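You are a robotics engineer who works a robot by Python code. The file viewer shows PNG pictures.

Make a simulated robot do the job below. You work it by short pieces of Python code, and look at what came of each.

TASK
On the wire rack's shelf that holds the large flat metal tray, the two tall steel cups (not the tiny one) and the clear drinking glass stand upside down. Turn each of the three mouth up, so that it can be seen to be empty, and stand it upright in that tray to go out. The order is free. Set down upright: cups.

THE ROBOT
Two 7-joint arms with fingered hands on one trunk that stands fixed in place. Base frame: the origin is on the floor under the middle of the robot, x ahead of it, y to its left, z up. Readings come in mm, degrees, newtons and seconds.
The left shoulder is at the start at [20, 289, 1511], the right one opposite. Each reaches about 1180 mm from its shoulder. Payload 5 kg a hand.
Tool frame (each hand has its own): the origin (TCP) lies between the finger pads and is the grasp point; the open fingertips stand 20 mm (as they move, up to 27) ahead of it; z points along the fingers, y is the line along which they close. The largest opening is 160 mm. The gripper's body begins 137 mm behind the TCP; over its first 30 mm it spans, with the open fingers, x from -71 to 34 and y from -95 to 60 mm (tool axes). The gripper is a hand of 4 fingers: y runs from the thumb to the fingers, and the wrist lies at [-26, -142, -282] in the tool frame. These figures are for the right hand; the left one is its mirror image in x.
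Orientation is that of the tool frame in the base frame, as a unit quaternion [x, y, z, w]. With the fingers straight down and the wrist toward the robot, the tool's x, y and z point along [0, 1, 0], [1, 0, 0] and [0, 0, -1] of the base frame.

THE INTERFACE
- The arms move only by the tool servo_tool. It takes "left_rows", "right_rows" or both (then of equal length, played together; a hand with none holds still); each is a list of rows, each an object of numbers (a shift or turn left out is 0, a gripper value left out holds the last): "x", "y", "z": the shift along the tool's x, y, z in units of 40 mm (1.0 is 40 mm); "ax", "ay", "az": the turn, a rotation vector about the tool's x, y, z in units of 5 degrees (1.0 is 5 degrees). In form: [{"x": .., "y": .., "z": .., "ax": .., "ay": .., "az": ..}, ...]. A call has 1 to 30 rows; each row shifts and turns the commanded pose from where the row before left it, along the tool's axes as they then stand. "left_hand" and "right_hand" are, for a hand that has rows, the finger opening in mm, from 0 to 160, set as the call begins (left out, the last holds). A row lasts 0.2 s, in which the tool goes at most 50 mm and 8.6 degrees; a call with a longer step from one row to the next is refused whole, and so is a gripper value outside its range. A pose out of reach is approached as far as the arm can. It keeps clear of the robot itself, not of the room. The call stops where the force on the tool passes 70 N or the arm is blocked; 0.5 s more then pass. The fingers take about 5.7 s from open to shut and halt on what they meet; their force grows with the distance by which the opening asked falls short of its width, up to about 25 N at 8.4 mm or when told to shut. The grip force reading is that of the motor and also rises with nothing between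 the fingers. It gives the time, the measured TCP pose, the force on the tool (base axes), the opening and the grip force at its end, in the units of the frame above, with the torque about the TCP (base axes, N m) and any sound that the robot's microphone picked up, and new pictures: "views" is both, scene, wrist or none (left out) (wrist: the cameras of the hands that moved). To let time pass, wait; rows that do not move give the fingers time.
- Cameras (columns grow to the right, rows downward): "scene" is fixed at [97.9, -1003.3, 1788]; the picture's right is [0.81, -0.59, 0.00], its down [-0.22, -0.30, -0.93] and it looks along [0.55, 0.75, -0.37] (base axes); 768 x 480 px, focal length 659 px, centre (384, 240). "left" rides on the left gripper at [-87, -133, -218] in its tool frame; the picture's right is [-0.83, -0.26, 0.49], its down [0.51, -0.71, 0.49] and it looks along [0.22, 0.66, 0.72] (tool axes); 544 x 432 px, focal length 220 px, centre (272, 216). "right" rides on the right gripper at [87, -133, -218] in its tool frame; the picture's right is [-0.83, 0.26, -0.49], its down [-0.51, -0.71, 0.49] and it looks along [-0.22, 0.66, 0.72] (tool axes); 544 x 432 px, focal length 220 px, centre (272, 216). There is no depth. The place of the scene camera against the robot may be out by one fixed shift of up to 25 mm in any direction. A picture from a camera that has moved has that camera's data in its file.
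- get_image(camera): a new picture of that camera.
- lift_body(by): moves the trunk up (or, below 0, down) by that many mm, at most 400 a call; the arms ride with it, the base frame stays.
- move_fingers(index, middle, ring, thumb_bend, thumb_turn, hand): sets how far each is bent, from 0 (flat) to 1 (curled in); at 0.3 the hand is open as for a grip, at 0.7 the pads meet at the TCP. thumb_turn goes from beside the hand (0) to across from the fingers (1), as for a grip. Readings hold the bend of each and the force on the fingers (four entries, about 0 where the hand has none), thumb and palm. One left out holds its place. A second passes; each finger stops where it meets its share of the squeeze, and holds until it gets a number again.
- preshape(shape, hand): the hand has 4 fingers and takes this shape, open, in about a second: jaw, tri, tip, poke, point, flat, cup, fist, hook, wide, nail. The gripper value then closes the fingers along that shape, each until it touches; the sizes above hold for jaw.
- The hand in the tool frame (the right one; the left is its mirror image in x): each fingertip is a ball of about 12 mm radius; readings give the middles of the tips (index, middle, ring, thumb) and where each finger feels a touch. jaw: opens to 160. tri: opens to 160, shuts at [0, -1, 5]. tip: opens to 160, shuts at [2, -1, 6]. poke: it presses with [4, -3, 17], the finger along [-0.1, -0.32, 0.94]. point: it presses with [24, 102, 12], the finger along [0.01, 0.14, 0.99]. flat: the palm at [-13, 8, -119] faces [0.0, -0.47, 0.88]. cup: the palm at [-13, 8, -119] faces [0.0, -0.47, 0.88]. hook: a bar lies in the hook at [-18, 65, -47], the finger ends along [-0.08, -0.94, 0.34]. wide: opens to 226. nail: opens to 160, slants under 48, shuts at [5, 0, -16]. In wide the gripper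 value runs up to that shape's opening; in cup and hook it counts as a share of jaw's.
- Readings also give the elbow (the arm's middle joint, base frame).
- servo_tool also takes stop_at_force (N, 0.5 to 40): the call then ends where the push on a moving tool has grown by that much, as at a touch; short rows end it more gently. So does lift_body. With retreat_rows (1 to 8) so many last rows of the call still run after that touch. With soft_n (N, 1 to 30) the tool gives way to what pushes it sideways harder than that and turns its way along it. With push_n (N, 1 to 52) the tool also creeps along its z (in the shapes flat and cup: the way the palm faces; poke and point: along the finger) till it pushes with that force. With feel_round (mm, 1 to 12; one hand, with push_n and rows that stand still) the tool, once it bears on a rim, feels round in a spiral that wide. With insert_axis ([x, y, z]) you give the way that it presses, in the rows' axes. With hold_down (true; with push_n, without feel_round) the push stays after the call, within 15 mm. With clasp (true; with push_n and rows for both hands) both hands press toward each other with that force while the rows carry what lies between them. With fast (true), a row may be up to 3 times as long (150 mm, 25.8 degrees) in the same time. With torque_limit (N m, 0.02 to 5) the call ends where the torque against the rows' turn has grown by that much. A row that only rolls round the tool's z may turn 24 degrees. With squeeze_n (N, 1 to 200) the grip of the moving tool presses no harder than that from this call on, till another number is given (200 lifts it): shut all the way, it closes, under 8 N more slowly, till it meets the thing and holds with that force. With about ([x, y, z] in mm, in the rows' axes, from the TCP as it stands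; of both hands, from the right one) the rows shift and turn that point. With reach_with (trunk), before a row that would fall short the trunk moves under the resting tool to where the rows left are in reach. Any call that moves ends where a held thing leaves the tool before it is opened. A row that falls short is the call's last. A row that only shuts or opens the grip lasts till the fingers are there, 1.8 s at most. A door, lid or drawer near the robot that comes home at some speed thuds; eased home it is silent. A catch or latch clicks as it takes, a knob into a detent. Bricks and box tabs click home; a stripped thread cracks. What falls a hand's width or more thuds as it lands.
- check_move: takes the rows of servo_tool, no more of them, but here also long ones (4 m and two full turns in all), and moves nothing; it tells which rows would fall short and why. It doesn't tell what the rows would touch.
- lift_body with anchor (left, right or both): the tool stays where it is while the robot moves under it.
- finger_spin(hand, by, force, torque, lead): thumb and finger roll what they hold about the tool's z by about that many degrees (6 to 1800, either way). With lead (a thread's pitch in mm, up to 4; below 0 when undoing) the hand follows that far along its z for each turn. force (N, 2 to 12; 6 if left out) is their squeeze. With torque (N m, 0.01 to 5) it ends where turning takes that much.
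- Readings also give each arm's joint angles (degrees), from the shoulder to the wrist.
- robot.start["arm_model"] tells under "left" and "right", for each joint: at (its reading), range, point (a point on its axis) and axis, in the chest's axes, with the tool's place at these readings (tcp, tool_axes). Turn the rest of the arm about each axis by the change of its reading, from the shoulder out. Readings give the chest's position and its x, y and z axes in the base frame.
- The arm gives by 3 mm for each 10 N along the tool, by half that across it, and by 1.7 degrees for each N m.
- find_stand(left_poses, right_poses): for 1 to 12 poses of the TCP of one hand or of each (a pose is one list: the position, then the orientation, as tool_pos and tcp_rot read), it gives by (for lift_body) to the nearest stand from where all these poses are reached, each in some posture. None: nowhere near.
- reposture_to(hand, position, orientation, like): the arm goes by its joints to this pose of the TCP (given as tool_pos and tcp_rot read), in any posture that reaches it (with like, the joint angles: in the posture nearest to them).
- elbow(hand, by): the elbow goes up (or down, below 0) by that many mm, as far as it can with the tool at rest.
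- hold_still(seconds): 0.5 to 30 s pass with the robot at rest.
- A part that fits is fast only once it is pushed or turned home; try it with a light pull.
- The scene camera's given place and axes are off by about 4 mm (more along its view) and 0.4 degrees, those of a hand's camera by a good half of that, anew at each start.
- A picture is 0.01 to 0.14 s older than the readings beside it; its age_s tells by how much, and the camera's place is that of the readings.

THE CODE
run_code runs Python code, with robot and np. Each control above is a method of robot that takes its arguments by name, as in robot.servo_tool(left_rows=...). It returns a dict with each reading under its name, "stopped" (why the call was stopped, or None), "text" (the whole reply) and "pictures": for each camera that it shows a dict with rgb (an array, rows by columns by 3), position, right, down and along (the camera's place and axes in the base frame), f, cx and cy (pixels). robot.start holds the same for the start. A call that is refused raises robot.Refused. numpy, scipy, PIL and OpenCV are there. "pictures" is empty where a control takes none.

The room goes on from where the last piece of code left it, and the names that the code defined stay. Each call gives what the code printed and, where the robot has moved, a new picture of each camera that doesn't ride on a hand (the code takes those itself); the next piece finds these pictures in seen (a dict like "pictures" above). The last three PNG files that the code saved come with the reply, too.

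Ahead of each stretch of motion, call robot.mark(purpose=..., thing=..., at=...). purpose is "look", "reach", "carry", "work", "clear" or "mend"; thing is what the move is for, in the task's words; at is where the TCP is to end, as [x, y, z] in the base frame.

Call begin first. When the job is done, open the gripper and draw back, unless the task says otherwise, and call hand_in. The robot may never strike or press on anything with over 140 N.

Request:
begin()

```text
The code runs in /workdir/runs/start0.
time: 0.0
left_tool_pos: [575.3, 168.6, 1494.4]
left_tcp_rot: [0.707, 0.707, 0.0, 0.0]
left_wrist_force: [-0.7, -0.1, -1.3]
left_torque: [0.01, 0.0, -0.02]
left_width: 159.4
left_finger_force: 0.0
left_shape: jaw
left_bend: [0.3, 0.3, 0.3, 0.3, 0.97]
left_finger forces: [0.0, 0.0, 0.0, 0.0, 0.0, 0.0]
left_fingertips: [[-10.8, 91.4, 5.5], [19.2, 92.6, 7.1], [48.1, 92.7, -0.2], [-0.6, -92.6, 2.4]]
left_joint angles: [162.2, 31.7, 42.8, 119.4, 106.4, 54.2, -110.1]
left_elbow: [162.2, 503.0, 1876.7]
right_tool_pos: [564.9, -201.5, 1458.4]
right_tcp_rot: [0.707, 0.707, -0.001, -0.001]
right_wrist_force: [0.8, 0.3, 0.1]
right_torque: [0.03, 0.05, -0.02]
right_width: 159.5
right_finger_force: 0.0
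right_shape: jaw
right_bend: [0.3, 0.3, 0.3, 0.3, 0.97]
right_finger forces: [0.0, 0.0, 0.0, 0.0, 0.1, 0.0]
right_fingertips: [[10.9, 91.4, 5.4], [-18.7, 92.5, 6.1], [-47.9, 93.1, 0.2], [0.7, -93.5, 2.9]]
right_joint angles: [141.8, 47.8, 65.2, 124.6, 90.3, 73.1, -105.3]
right_elbow: [228.7, -598.9, 1754.1]
trunk travel left (down, up): [-512.0, 178.0]
chest position: [9.5, -0.4, 1510.0]
chest axes: [[1.0, 0.0, -0.0059], [0.0, 1.0, 0.0005], [0.0059, -0.0005, 1.0]]
at 0 s; pictures: scene
```

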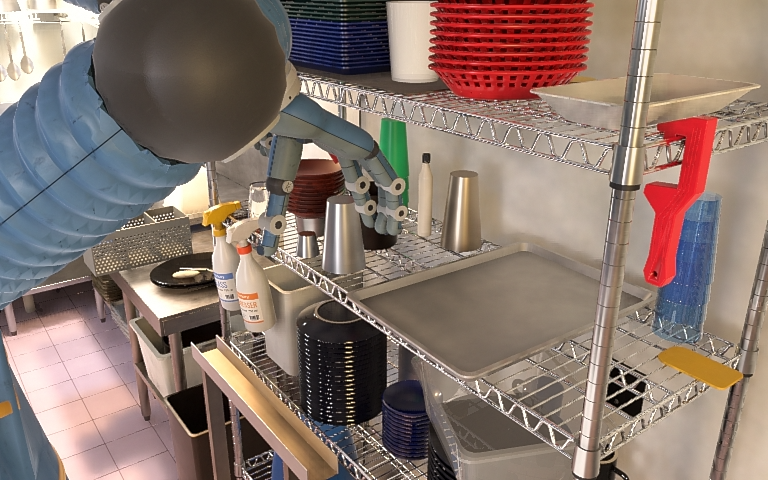

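```python
from PIL import Image
import json
print(robot.start.keys())
print(json.dumps(robot.start["arm_model"], default=str))
pics={}
for c in ["scene","left","right"]:
    r=robot.get_image(camera=c)
    p=r["pictures"][c]
    pics[c]=p
    print(c,{k:v for k,v in p.items() if k!='rgb'})
    im=Image.fromarray(p["rgb"]); im=im.resize((im.width*2,im.height*2),Image.LANCZOS); im.save(f"{c}.png")
```

```text
dict_keys(['stopped', 'text', 'time', 'left_tool_pos', 'left_tcp_rot', 'left_wrist_force', 'left_torque', 'left_width', 'left_finger_force', 'left_shape', 'left_bend', 'left_finger forces', 'left_fingertips', 'left_joint angles', 'left_elbow', 'right_tool_pos', 'right_tcp_rot', 'right_wrist_force', 'right_torque', 'right_width', 'right_finger_force', 'right_shape', 'right_bend', 'right_finger forces', 'right_fingertips', 'right_joint angles', 'right_elbow', 'trunk travel left (down, up)', 'chest position', 'chest axes', 'pictures', 'arm_model'])
{"left": {"at": [162.2, 31.69, 42.79, 119.38, 106.4, 54.18, -110.07], "range": [[-66.0, 170.0], [-23.0, 147.0], [-147.0, 147.0], [2.0, 144.0], [-164.0, 164.0], [-115.0, 115.0], [-172.0, 172.0]], "point": [[11.1, 209.0, 0.9], [11.1, 289.8, 0.9], [45.3, 360.3, 109.7], [153.3, 504.9, 367.9], [251.0, 410.3, 355.7], [413.3, 196.6, 273.4], [446.9, 196.6, 229.9]], "axis": [[0.0, -1.0, 0.0005], [-0.9539, 0.0001, 0.3001], [-0.2554, -0.5257, -0.8114], [0.5323, 0.6241, -0.5719], [-0.5781, 0.7615, 0.2931], [0.7436, 0.3437, 0.5736], [-0.6108, 0.0001, 0.7918]], "slides": [false, false, false, false, false, false, false], "tcp": [558.9, 170.1, -6.9], "tool_axes": [[-0.0004, 1.0, -0.0004], [0.9999, 0.0004, 0.0113], [0.0113, -0.0004, -0.9999]]}, "right": {"at": [141.82, 47.84, 65.24, 124.65, 90.28, 73.12, -105.34], "range": [[-66.0, 170.0], [-23.0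, 147.0], [-147.0, 147.0], [2.0, 144.0], [-164.0, 164.0], [-115.0, 115.0], [-172.0, 172.0]], "point": [[11.1, -207.5, 1.1], [11.1, -288.3, 1.1], [66.3, -387.8, 72.3], [221.0, -598.6, 247.8], [297.3, -485.8, 258.3], [403.3, -226.8, 237.0], [436.8, -226.8, 193.4]], "axis": [[0.0, -1.0, 0.0005], [0.7897, -0.0003, -0.6135], [0.4118, -0.741, 0.5304], [-0.5266, 0.2815, 0.8021], [0.3777, 0.9228, -0.0759], [-0.7641, 0.2643, -0.5884], [0.61, -0.0002, -0.7924]], "slides": [false, false, false, false, false, false, false], "tcp": [548.6, -200.4, -43.5], "tool_axes": [[-0.0001, 1.0, -0.0004], [0.9999, 0.0001, 0.0103], [0.0103, -0.0004, -0.9999]]}}
scene {'position': array([   97.9, -1003.3,  1788. ]), 'right': array([ 0.8097, -0.5869,  0.    ]), 'down': array([-0.2163, -0.2984, -0.9296]), 'along': array([ 0.5455,  0.7527, -0.3686]), 'f': 659.4, 'cx': 384.0, 'cy': 240.0, 'age_s': 0.075}
left {'position': array([ 442.6,   82.9, 1712.8]), 'right': array([-0.2591, -0.8337, -0.4876]), 'down': array([-0.7093,  0.5069, -0.4899]), 'along': array([ 0.6555,  0.2189, -0.7227]), 'f': 220.4, 'cx': 272.0, 'cy': 216.0, 'age_s': 0.052}
right {'position': array([ 432.7, -114.5, 1675.9]), 'right': array([ 0.2602, -0.8351,  0.4847]), 'down': array([-0.7101, -0.5056, -0.49  ]), 'along': array([ 0.6542, -0.2167, -0.7245]), 'f': 220.4, 'cx': 272.0, 'cy': 216.0, 'age_s': 0.026}
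at 0 s; pictures: scene.png, left.png, right.png
```

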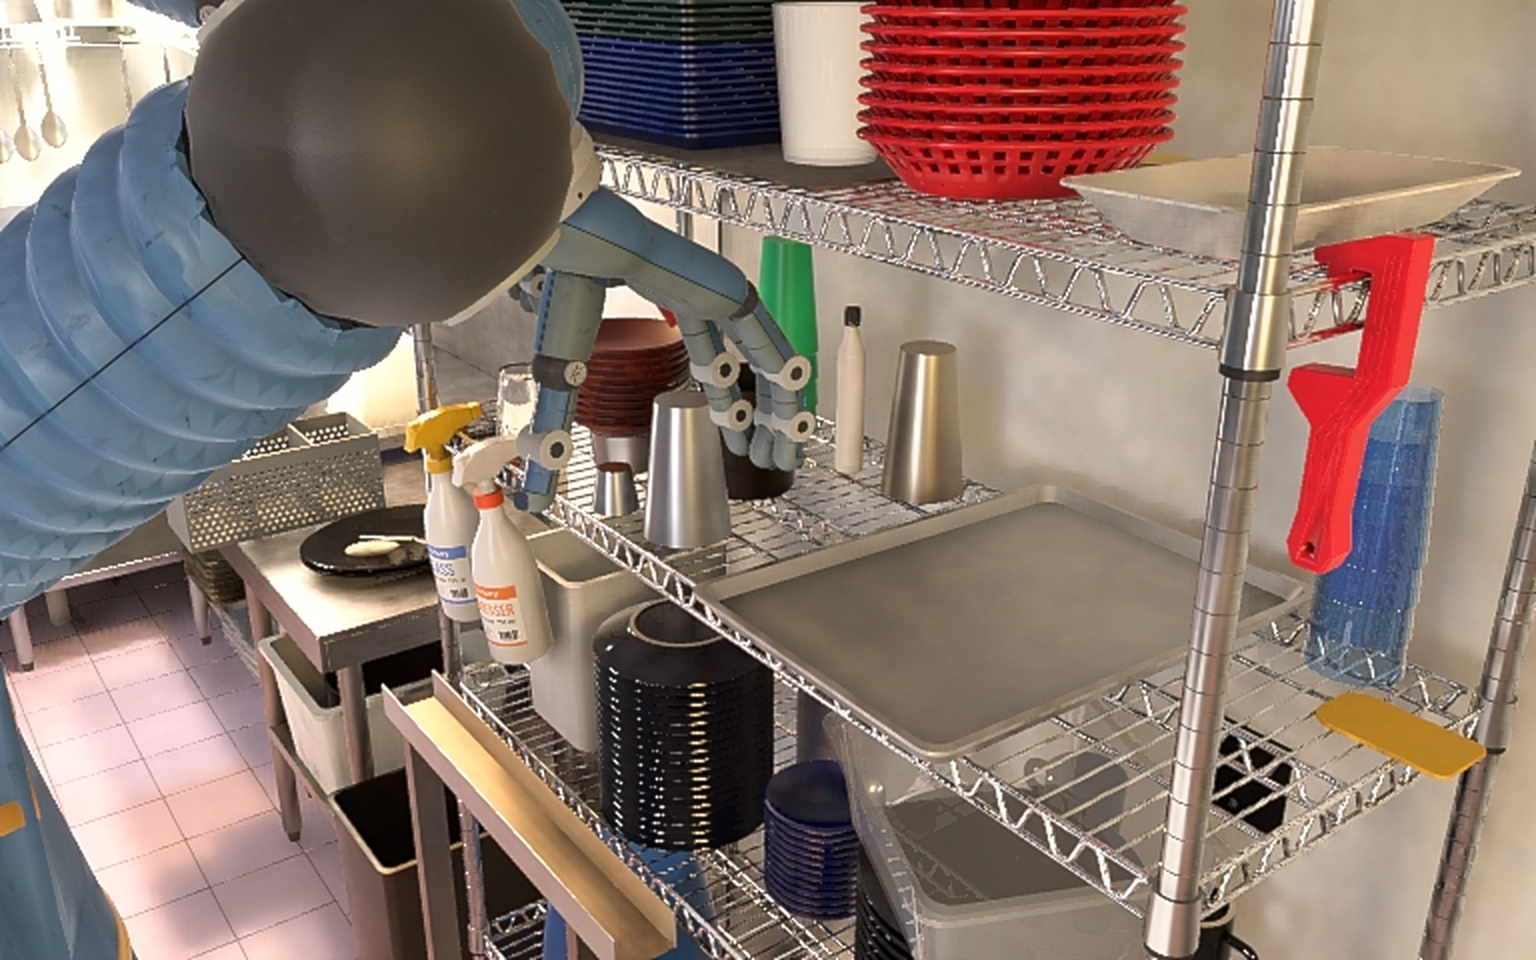

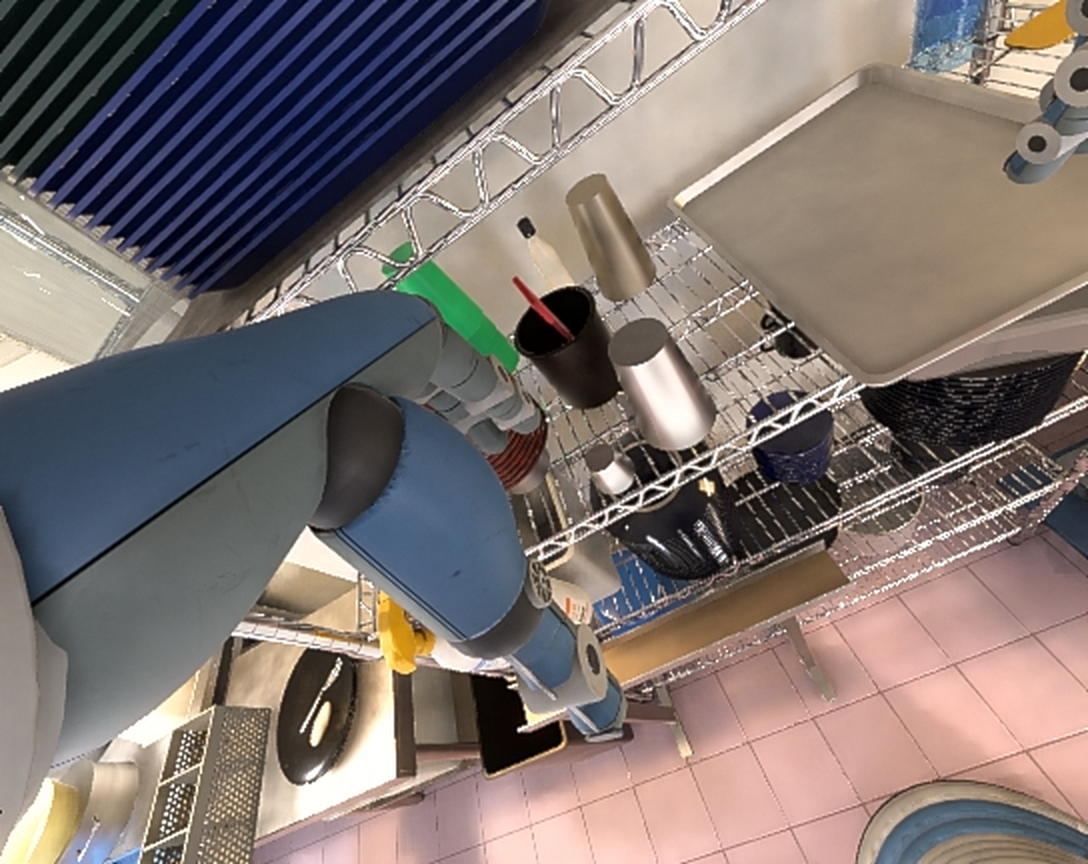

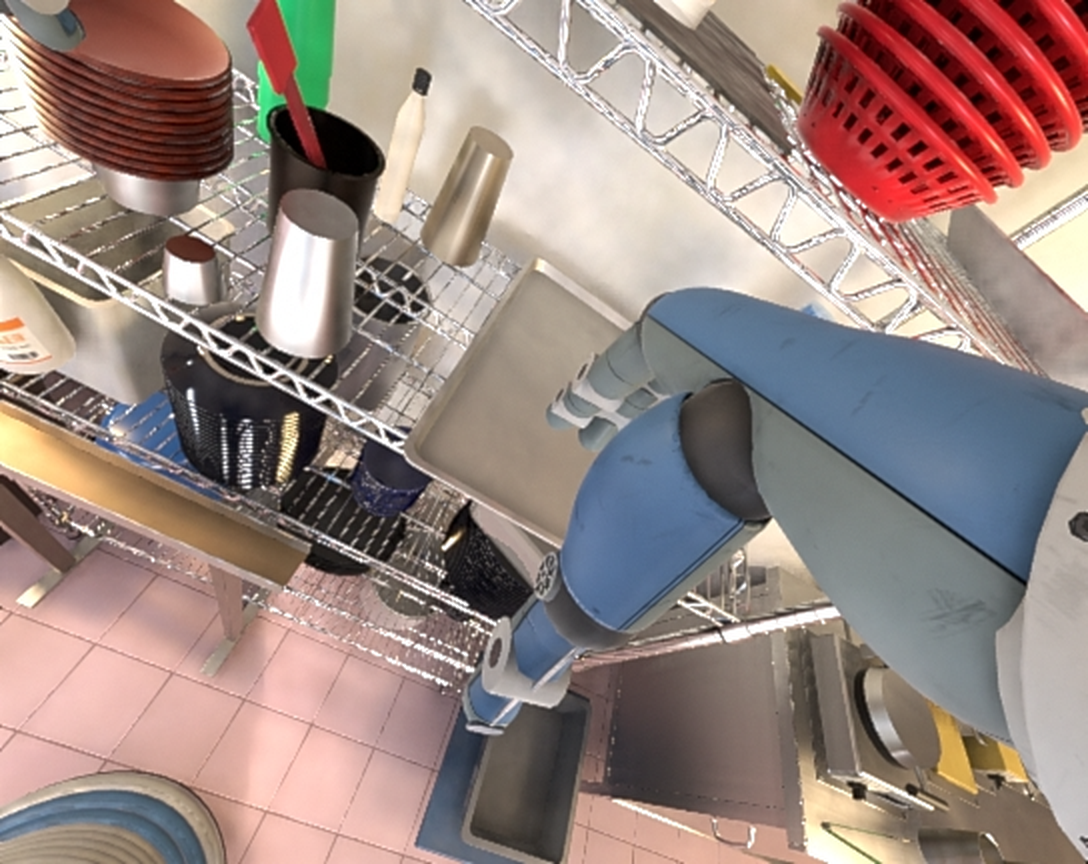

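```python
from PIL import ImageDraw
from scipy.spatial.transform import Rotation as Rot
np.set_printoptions(precision=1,suppress=True,linewidth=160)
P0=dict(pics)
def zoom(p,box,s,name,step=10,pts=None):
    im=Image.fromarray(p["rgb"]).crop(box); im=im.resize((im.width*s,im.height*s),Image.BICUBIC)
    d=ImageDraw.Draw(im)
    for u in range((box[0]//step+1)*step,box[2],step):
        X=(u-box[0])*s; d.line([X,0,X,8],fill=(0,255,0)); d.text((X-8,10),str(u),fill=(0,255,0))
        for v in range((box[1]//step+1)*step,box[3],step):
            Y=(v-box[1])*s; d.rectangle([X-1,Y-1,X,Y],fill=(0,255,0))
    for v in range((box[1]//step+1)*step,box[3],step):
        Y=(v-box[1])*s; d.line([0,Y,8,Y],fill=(0,255,0)); d.text((10,Y-5),str(v),fill=(0,255,0))
    if pts is not None:
        for q in pts:
            u,v=proj(p,q); X=(u-box[0])*s; Y=(v-box[1])*s
            d.ellipse([X-1.5,Y-1.5,X+1.5,Y+1.5],fill=(255,0,255))
    im.save(name)
def ray(p,u,v):
    d=p["along"]+p["right"]*(u-p["cx"])/p["f"]+p["down"]*(v-p["cy"])/p["f"]
    return np.array(p["position"],float),d/np.linalg.norm(d)
def proj(p,X):
    d=np.array(X,float)-p["position"]; z=d@p["along"]
    return np.array([p["cx"]+p["f"]*(d@p["right"])/z,p["cy"]+p["f"]*(d@p["down"])/z])
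def tri(obs):
    A=np.zeros((3,3));b=np.zeros(3)
    for p,u,v in obs:
        o,d=ray(p,u,v);M=np.eye(3)-np.outer(d,d);A+=M;b+=M@o
    X=np.linalg.solve(A,b)
    return X,[ (proj(p,X)-[u,v]).round(1) for p,u,v in obs]
def onz(p,u,v,z):
    o,d=ray(p,u,v);return o+d*(z-o[2])/d[2]
zoom(P0["scene"],(190,140,510,300),5,"a.png")
zoom(P0["left"],(240,70,460,290),5,"b.png")
zoom(P0["right"],(0,0,300,260),4,"c.png")
```

```text
at 0 s; pictures: a.png, b.png, c.png
```

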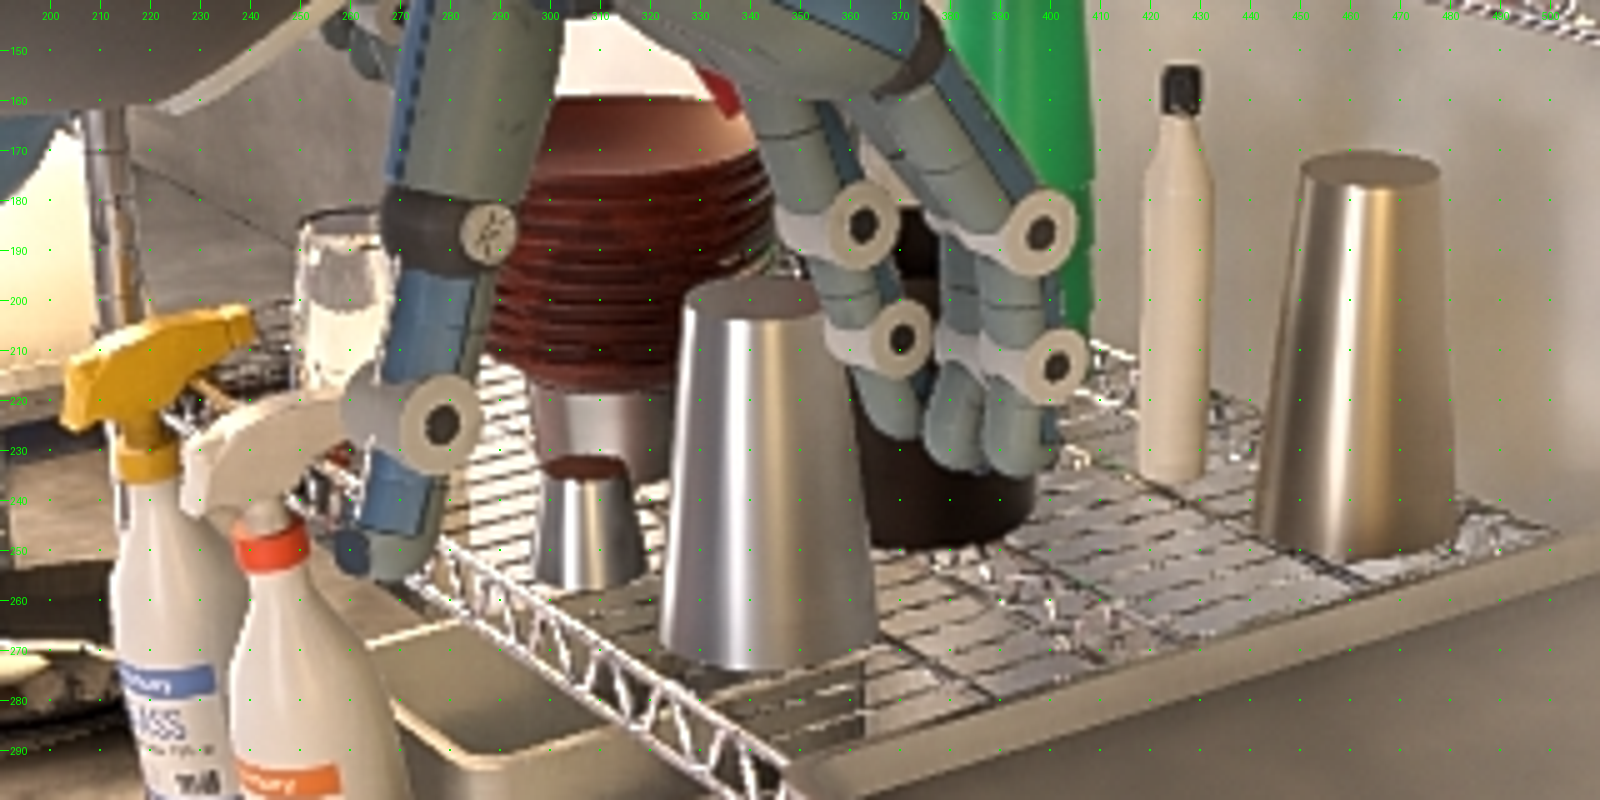

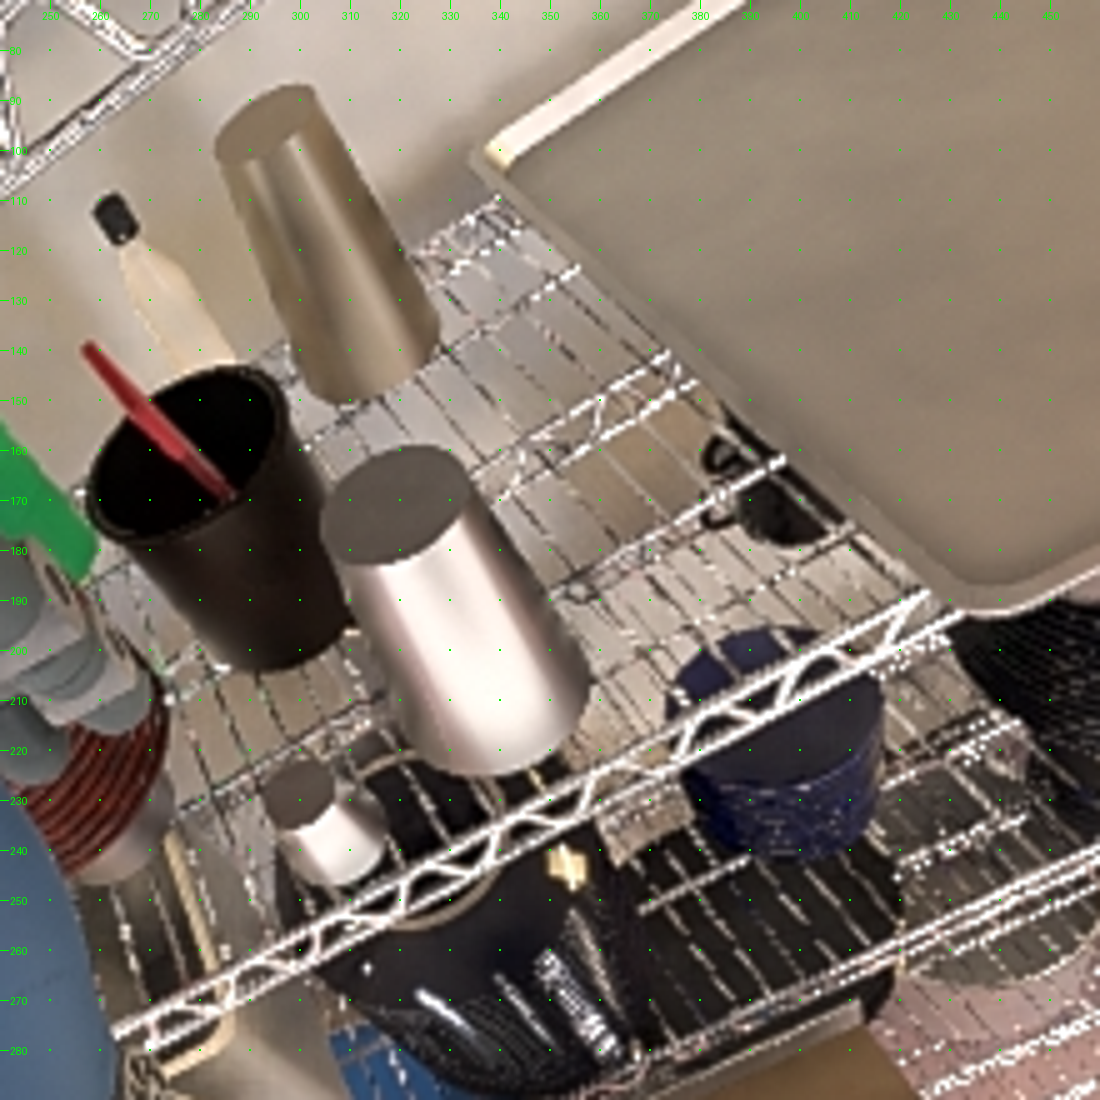

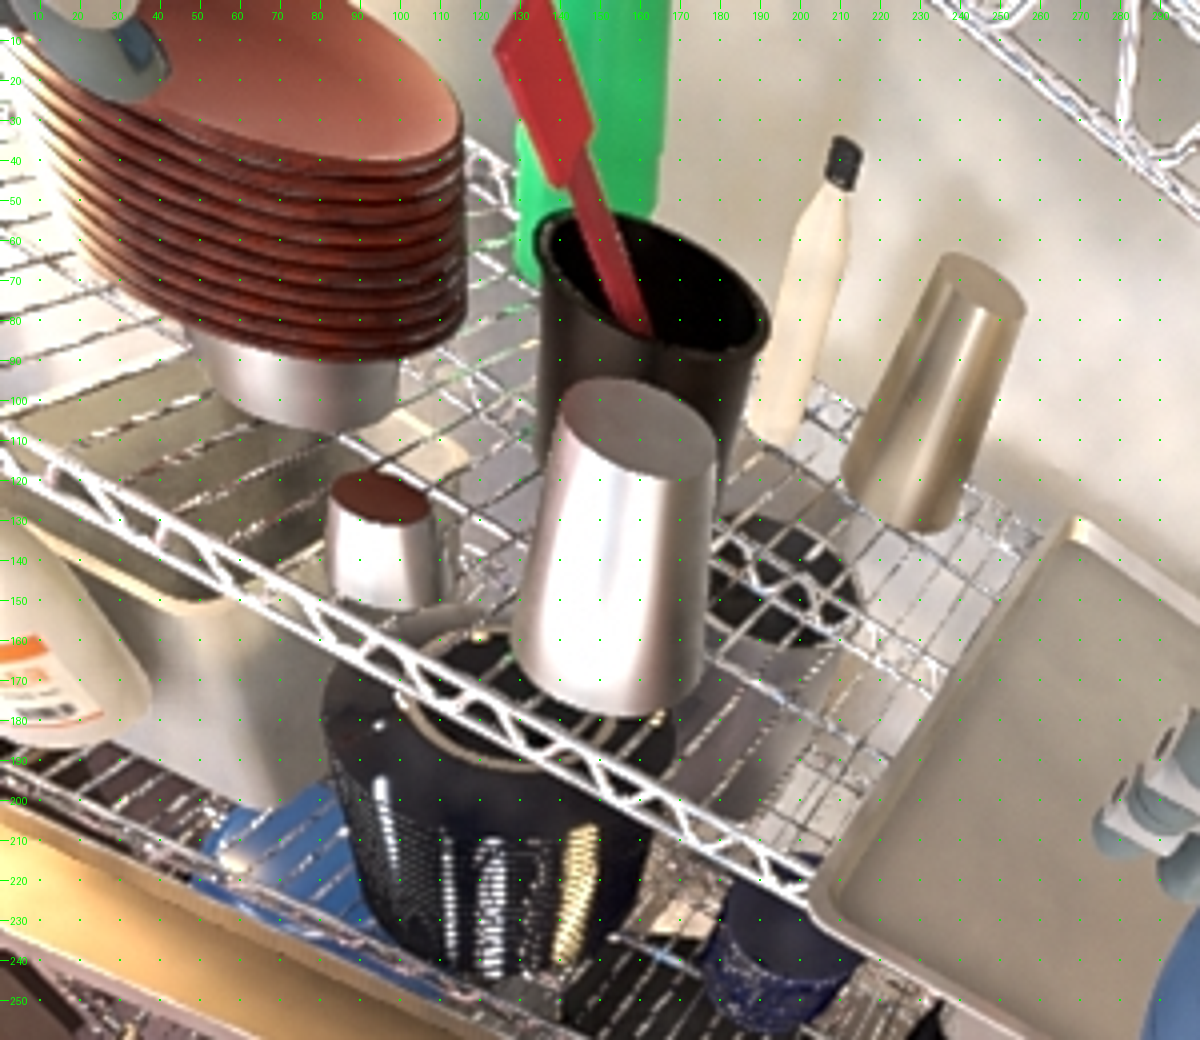

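```python
S,L,R=P0["scene"],P0["left"],P0["right"]
feat={"A":((341.5,199.3),(319.3,170.8),(159.5,107.3)),"B":((464,173.7),(293,95),(245.5,71.3)),"cap":((426.3,157.8),(263,113.7),(211,41)),"tiny":((306.7,233.2),(299.7,228.5),(95,124.3))}
for k,(s,l,r) in feat.items():
    print(k,tri([(S,*s),(L,*l),(R,*r)]), tri([(L,*l),(R,*r)]))
# fingertips in scene
def pose(r,h): return np.array(r[h+"_tool_pos"],float),Rot.from_quat(r[h+"_tcp_rot"]).as_matrix()
pts=[]
for h in ["left","right"]:
    p,Rm=pose(robot.start,h)
    for t in robot.start[h+"_fingertips"]:
        X=p+Rm@np.array(t); pts.append(X); print(h,X,proj(S,X))
zoom(S,(330,200,768,440),3,"a.png",20)
zoom(S,(280,0,768,220),3,"b.png",20)
zoom(L,(100,0,544,220),3,"c.png",20)
```

```text
A (array([ 768.3,   58.9, 1388.1]), [array([ 2. , -4.6]), array([-0.6,  3.3]), array([1.3, 4.3])]) (array([ 757.2,   56. , 1405. ]), [array([0.2, 0.4]), array([ 0.3, -0.3])])
B (array([1043.6,    3.6, 1410.7]), [array([ 1.6, -5.7]), array([0.4, 3. ]), array([-0. ,  3.2])]) (array([1028.6,    3.3, 1424.5]), [array([0.1, 0.3]), array([ 0.2, -0.3])])
cap (array([1014.2,   95. , 1431.4]), [array([ 1.7, -5.8]), array([1. , 3.1]), array([-0.2,  3.3])]) (array([1006. ,   93.1, 1442.3]), [array([0.2, 0.5]), array([ 0.3, -0.5])])
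tiny (array([ 743.5,  161.9, 1287. ]), [array([ 2.1, -3.3]), array([-0.8,  2.4]), array([1.5, 3.6])]) (array([ 732.6,  154.1, 1308.1]), [array([0.1, 0.2]), array([ 0.1, -0.2])])
left [ 666.7  157.8 1488.9] [271.5 142.5]
left [ 667.9  187.8 1487.3] [265.2 140.4]
left [ 668.   216.7 1494.6] [258.6 134.2]
left [ 482.7  168.  1492. ] [177.6 153.5]
right [ 656.3 -190.6 1452.7] [368.2 207.3]
right [ 657.4 -220.2 1452. ] [379.7 212.6]
right [ 658.  -249.4 1457.9] [391.3 214. ]
right [ 471.4 -200.8 1455.8] [264.5 231.9]
at 0 s; pictures: a.png, b.png, c.png
```

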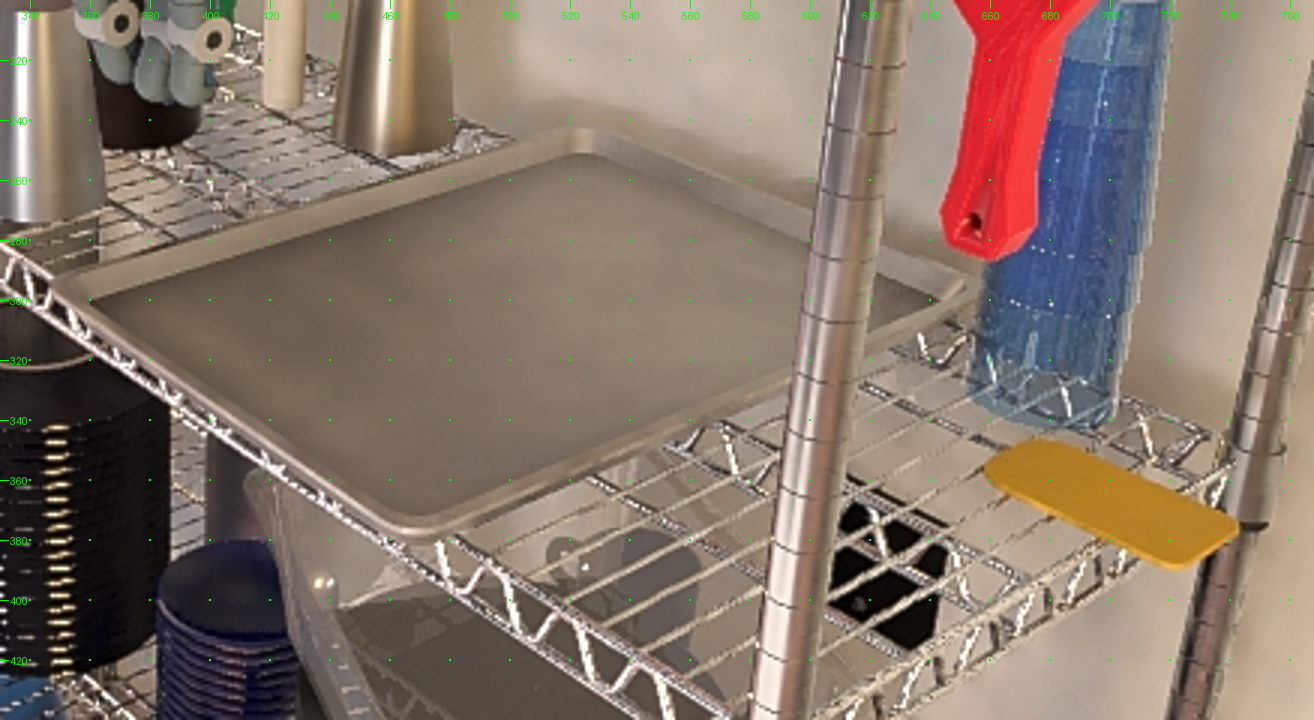

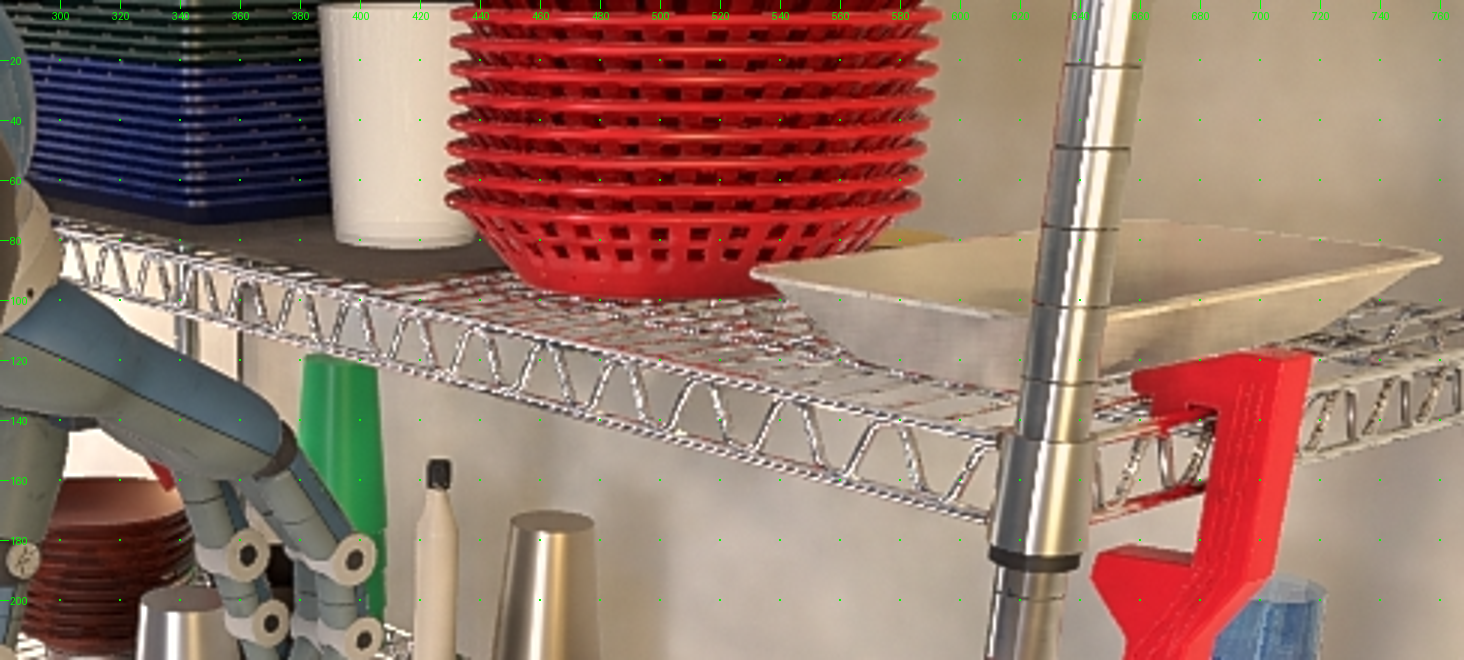

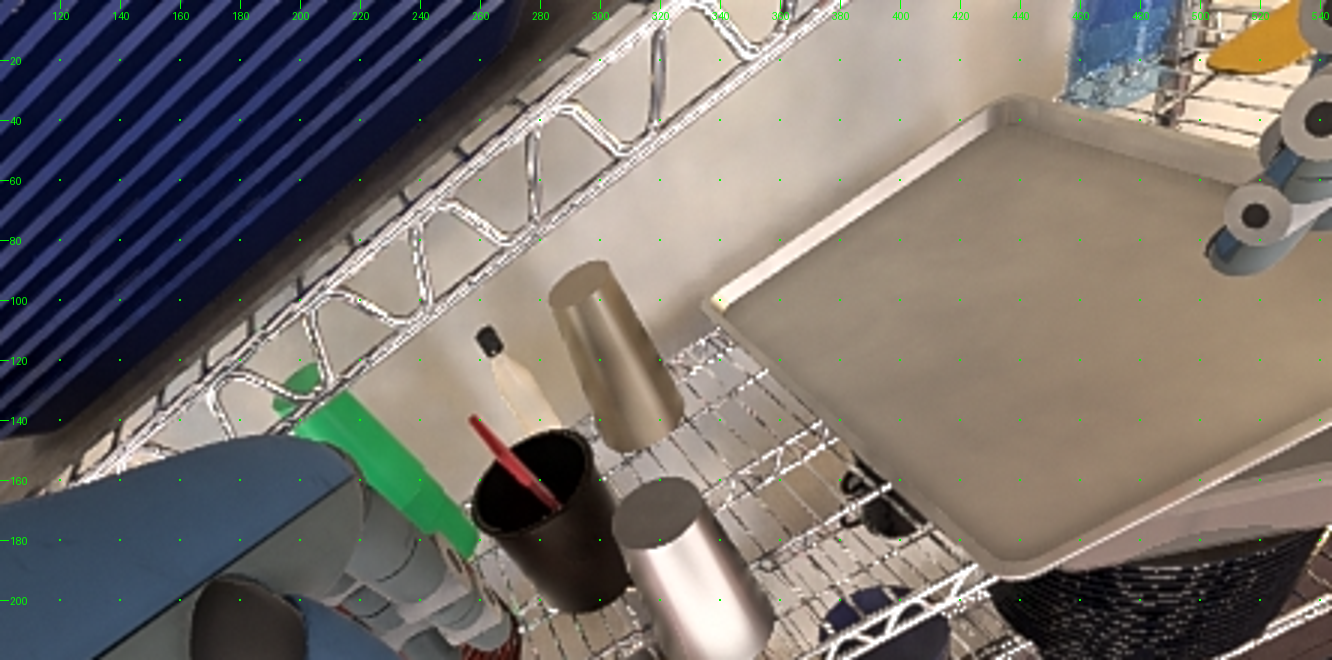

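```python
from scipy.optimize import least_squares
def adj(p,dp,dr):
    Rr=Rot.from_rotvec(np.radians(dr)).as_matrix()
    q=dict(p);q["position"]=p["position"]+dp
    for k in ["right","down","along"]: q[k]=Rr@p[k]
    return q
tips_obs=[(pts[4],(368.5,221)),(pts[5],(381.5,227.3)),(pts[6],(393.5,228.3)),(pts[7],(268,247))]
feat["trayFL"]=((522,243),(335,101.5),(268.3,129))
keys=list(feat)
def res(x):
    s=adj(S,x[0:3],x[3:6]);l=adj(L,x[6:9],x[9:12]);r=adj(R,x[12:15],x[15:18])
    out=list(x[0:3]/14)+list(x[3:6]/.3)+list(x[6:9]/1.8)+list(x[9:12]/.18)+list(x[12:15]/1.8)+list(x[15:18]/.18)
    for X,o in tips_obs: out+=list((proj(s,X)-o)/1.2)
    for i,k in enumerate(keys):
        X=x[18+3*i:21+3*i]
        for c,o in zip((s,l,r),feat[k]): out+=list((proj(c,X)-o)/(0.4 if k!="trayFL" else 2))
    return np.array(out)
x0=np.concatenate([np.zeros(18)]+[tri([(L,*feat[k][1]),(R,*feat[k][2])])[0] for k in keys])
sol=least_squares(res,x0);x=sol.x
print(np.round(x[:18],2).tolist(),sol.cost)
for i,k in enumerate(keys): print(k,x[18+3*i:21+3*i])
SC=(x[0:3].copy(),x[3:6].copy())
S2=adj(S,*SC);L2=adj(L,x[6:9],x[9:12]);R2=adj(R,x[12:15],x[15:18])
for z in (1240,1250,1260):
    print(z,"Abase front",onz(S2,343,274,z),onz(L2,340,224.5,z),onz(R2,150,178.5,z))
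    print("tray",[onz(S2,*q,z+22) for q in [(347,295),(522,243),(655,295),(465,378)]])
```

```text
[-1.03, 7.62, 19.65, 0.04, -0.06, -0.14, 0.32, 0.58, -0.3, 0.01, 0.01, 0.05, -0.29, -0.61, 1.0, 0.03, -0.06, -0.0] 5.0121555608388855
A [ 759.6   56.8 1403.7]
B [1036.3    3.9 1422. ]
cap [1006.1   93.5 1442.8]
tiny [ 733.3  154.9 1307.8]
trayFL [1104.3 -114.7 1286.6]
1240 Abase front [ 761.4   60.3 1240. ] [ 733.2   73.8 1240. ] [ 736.3   44.5 1240. ]
tray [array([ 690.7,  -64.1, 1262. ]), array([1148. ,  -75.1, 1262. ]), array([1154. , -401.1, 1262. ]), array([ 681.1, -396.6, 1262. ])]
1250 Abase front [ 749.7   41.7 1250. ] [ 727.   74. 1250.] [ 729.3   40.9 1250. ]
tray [array([ 679.8,  -81.2, 1272. ]), array([1128.7,  -91.9, 1272. ]), array([1134.6, -412. , 1272. ]), array([ 670.4, -407.6, 1272. ])]
1260 Abase front [ 738.    23.1 1260. ] [ 720.9   74.2 1260. ] [ 722.3   37.2 1260. ]
tray [array([ 668.9,  -98.3, 1282. ]), array([1109.5, -108.8, 1282. ]), array([1115.2, -422.9, 1282. ]), array([ 659.7, -418.6, 1282. ])]
at 0 s; pictures: none, as the robot has not moved
```

```python
import cv2
def circ(x,y,z,r,n=72):
    t=np.linspace(0,2*np.pi,n,endpoint=False);return np.c_[x+r*np.cos(t),y+r*np.sin(t),np.full(n,z)]
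def projs(p,X):
    d=np.asarray(X,float)-p["position"]; z=d@p["along"]
    return np.c_[p["cx"]+p["f"]*(d@p["right"])/z,p["cy"]+p["f"]*(d@p["down"])/z]
from scipy.spatial import ConvexHull
def sild(p,X,uv):
    h=ConvexHull(projs(p,X));e=h.equations
    return (np.asarray(uv,float)@e[:,:2].T+e[:,2]).max(1)
silA=[(S2,[(327,199.5),(322,267),(366,267),(343,274),(341,195.2),(361.5,225)]),(L2,[(304,175),(334,166),(358,209),(337,224.7),(320,213),(322,159)]),(R2,[(139.5,102),(179,112),(128,161),(155,179),(176,168),(155,94.5)])]
silB=[(S2,[(450,173.7),(478,174),(440.5,246),(481.5,246.5),(461,251.5),(464,170)]),(L2,[(283,98),(303,89),(328,136),(310,151),(301,146),(295,87.3)]),(R2,[(235,65),(256.5,77),(210,118),(238,129),(228,133),(245,64.5)])]
def res(q):
    out=[]
    for sil,c,k in ((silA,q[1:6],"A"),(silB,q[6:11],"B")):
        X=np.r_[circ(c[0],c[1],q[0],c[3]),circ(c[0],c[1],q[0]+c[2],c[4])]
        for p,uv in sil: out+=list(sild(p,X,uv))
        for p,o in zip((S2,L2,R2),feat[k]): out+=list(proj(p,[c[0],c[1],q[0]+c[2]])-o)
    return np.array(out)
s=least_squares(res,[1255,760,57,150,45,30,1036,4,170,45,30]);print(s.x,np.abs(s.fun).max())
Z0=s.x[0]
def line3(obs):
    # obs: (cam,(u1,v1),(u2,v2))
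    N=[];b=[]
    for p,a,c in obs:
        o,d1=ray(p,*a);_,d2=ray(p,*c);n=np.cross(d1,d2);n/=np.linalg.norm(n);N.append(n);b.append(n@o)
    N=np.array(N);b=np.array(b);out=[]
    for y in (-500,-200,0,200,400):
        xz=np.linalg.lstsq(N[:,[0,2]],b-N[:,1]*y,rcond=None)[0];out.append([xz[0],y,xz[1]])
    return np.array(out)
print("upper lower wire",line3([(S2,(300,93),(608,172)),(L2,(210,128),(375,5)),(R2,(233,0),(300,53))]))
print("front edge", [onz(S2,*q,Z0) for q in [(278,248),(346,293),(480,382),(572,440)]],[onz(L2,*q,Z0) for q in [(263,276),(424,189)]],[onz(R2,*q,Z0) for q in [(0,106),(202,221)]])
print("glass top",[onz(S2,260,184.5,z) for z in (1360,1380,1400,1420)])
print("post R front", onz(S2,590,450,Z0), "post R back",onz(S2,750,350,Z0))
zoom(S,(180,150,320,345),7,"a.png",10)
zoom(R,(200,0,544,230),4,"b.png",20)
zoom(L,(100,230,340,390),5,"c.png",20)
```

```text
[1260.9  762.5   57.5  141.3   45.7   30.1 1036.6    3.8  161.6   45.5   29.5] 0.8804858070793671
upper lower wire [[ 604.4 -500.  1642.3]
 [ 671.3 -200.  1620.3]
 [ 716.     0.  1605.7]
 [ 760.6  200.  1591. ]
 [ 805.2  400.  1576.4]]
front edge [array([ 696. ,  220.4, 1260.9]), array([ 694.9,  -54.1, 1260.9]), array([ 692.9, -416.1, 1260.9]), array([ 696.8, -580.2, 1260.9])] [array([ 698.1,  294.9, 1260.9]), array([ 697.7, -105.2, 1260.9])] [array([ 698.4,  296.9, 1260.9]), array([ 692.7,  -97.6, 1260.9])]
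glass top [array([ 737.4,  377.5, 1360. ]), array([ 708.8,  316.1, 1380. ]), array([ 680.2,  254.8, 1400. ]), array([ 651.6,  193.4, 1420. ])]
post R front [ 699.5 -606.  1260.9] post R back [1101.9 -603.1 1260.9]
at 0 s; pictures: a.png, b.png, c.png
```

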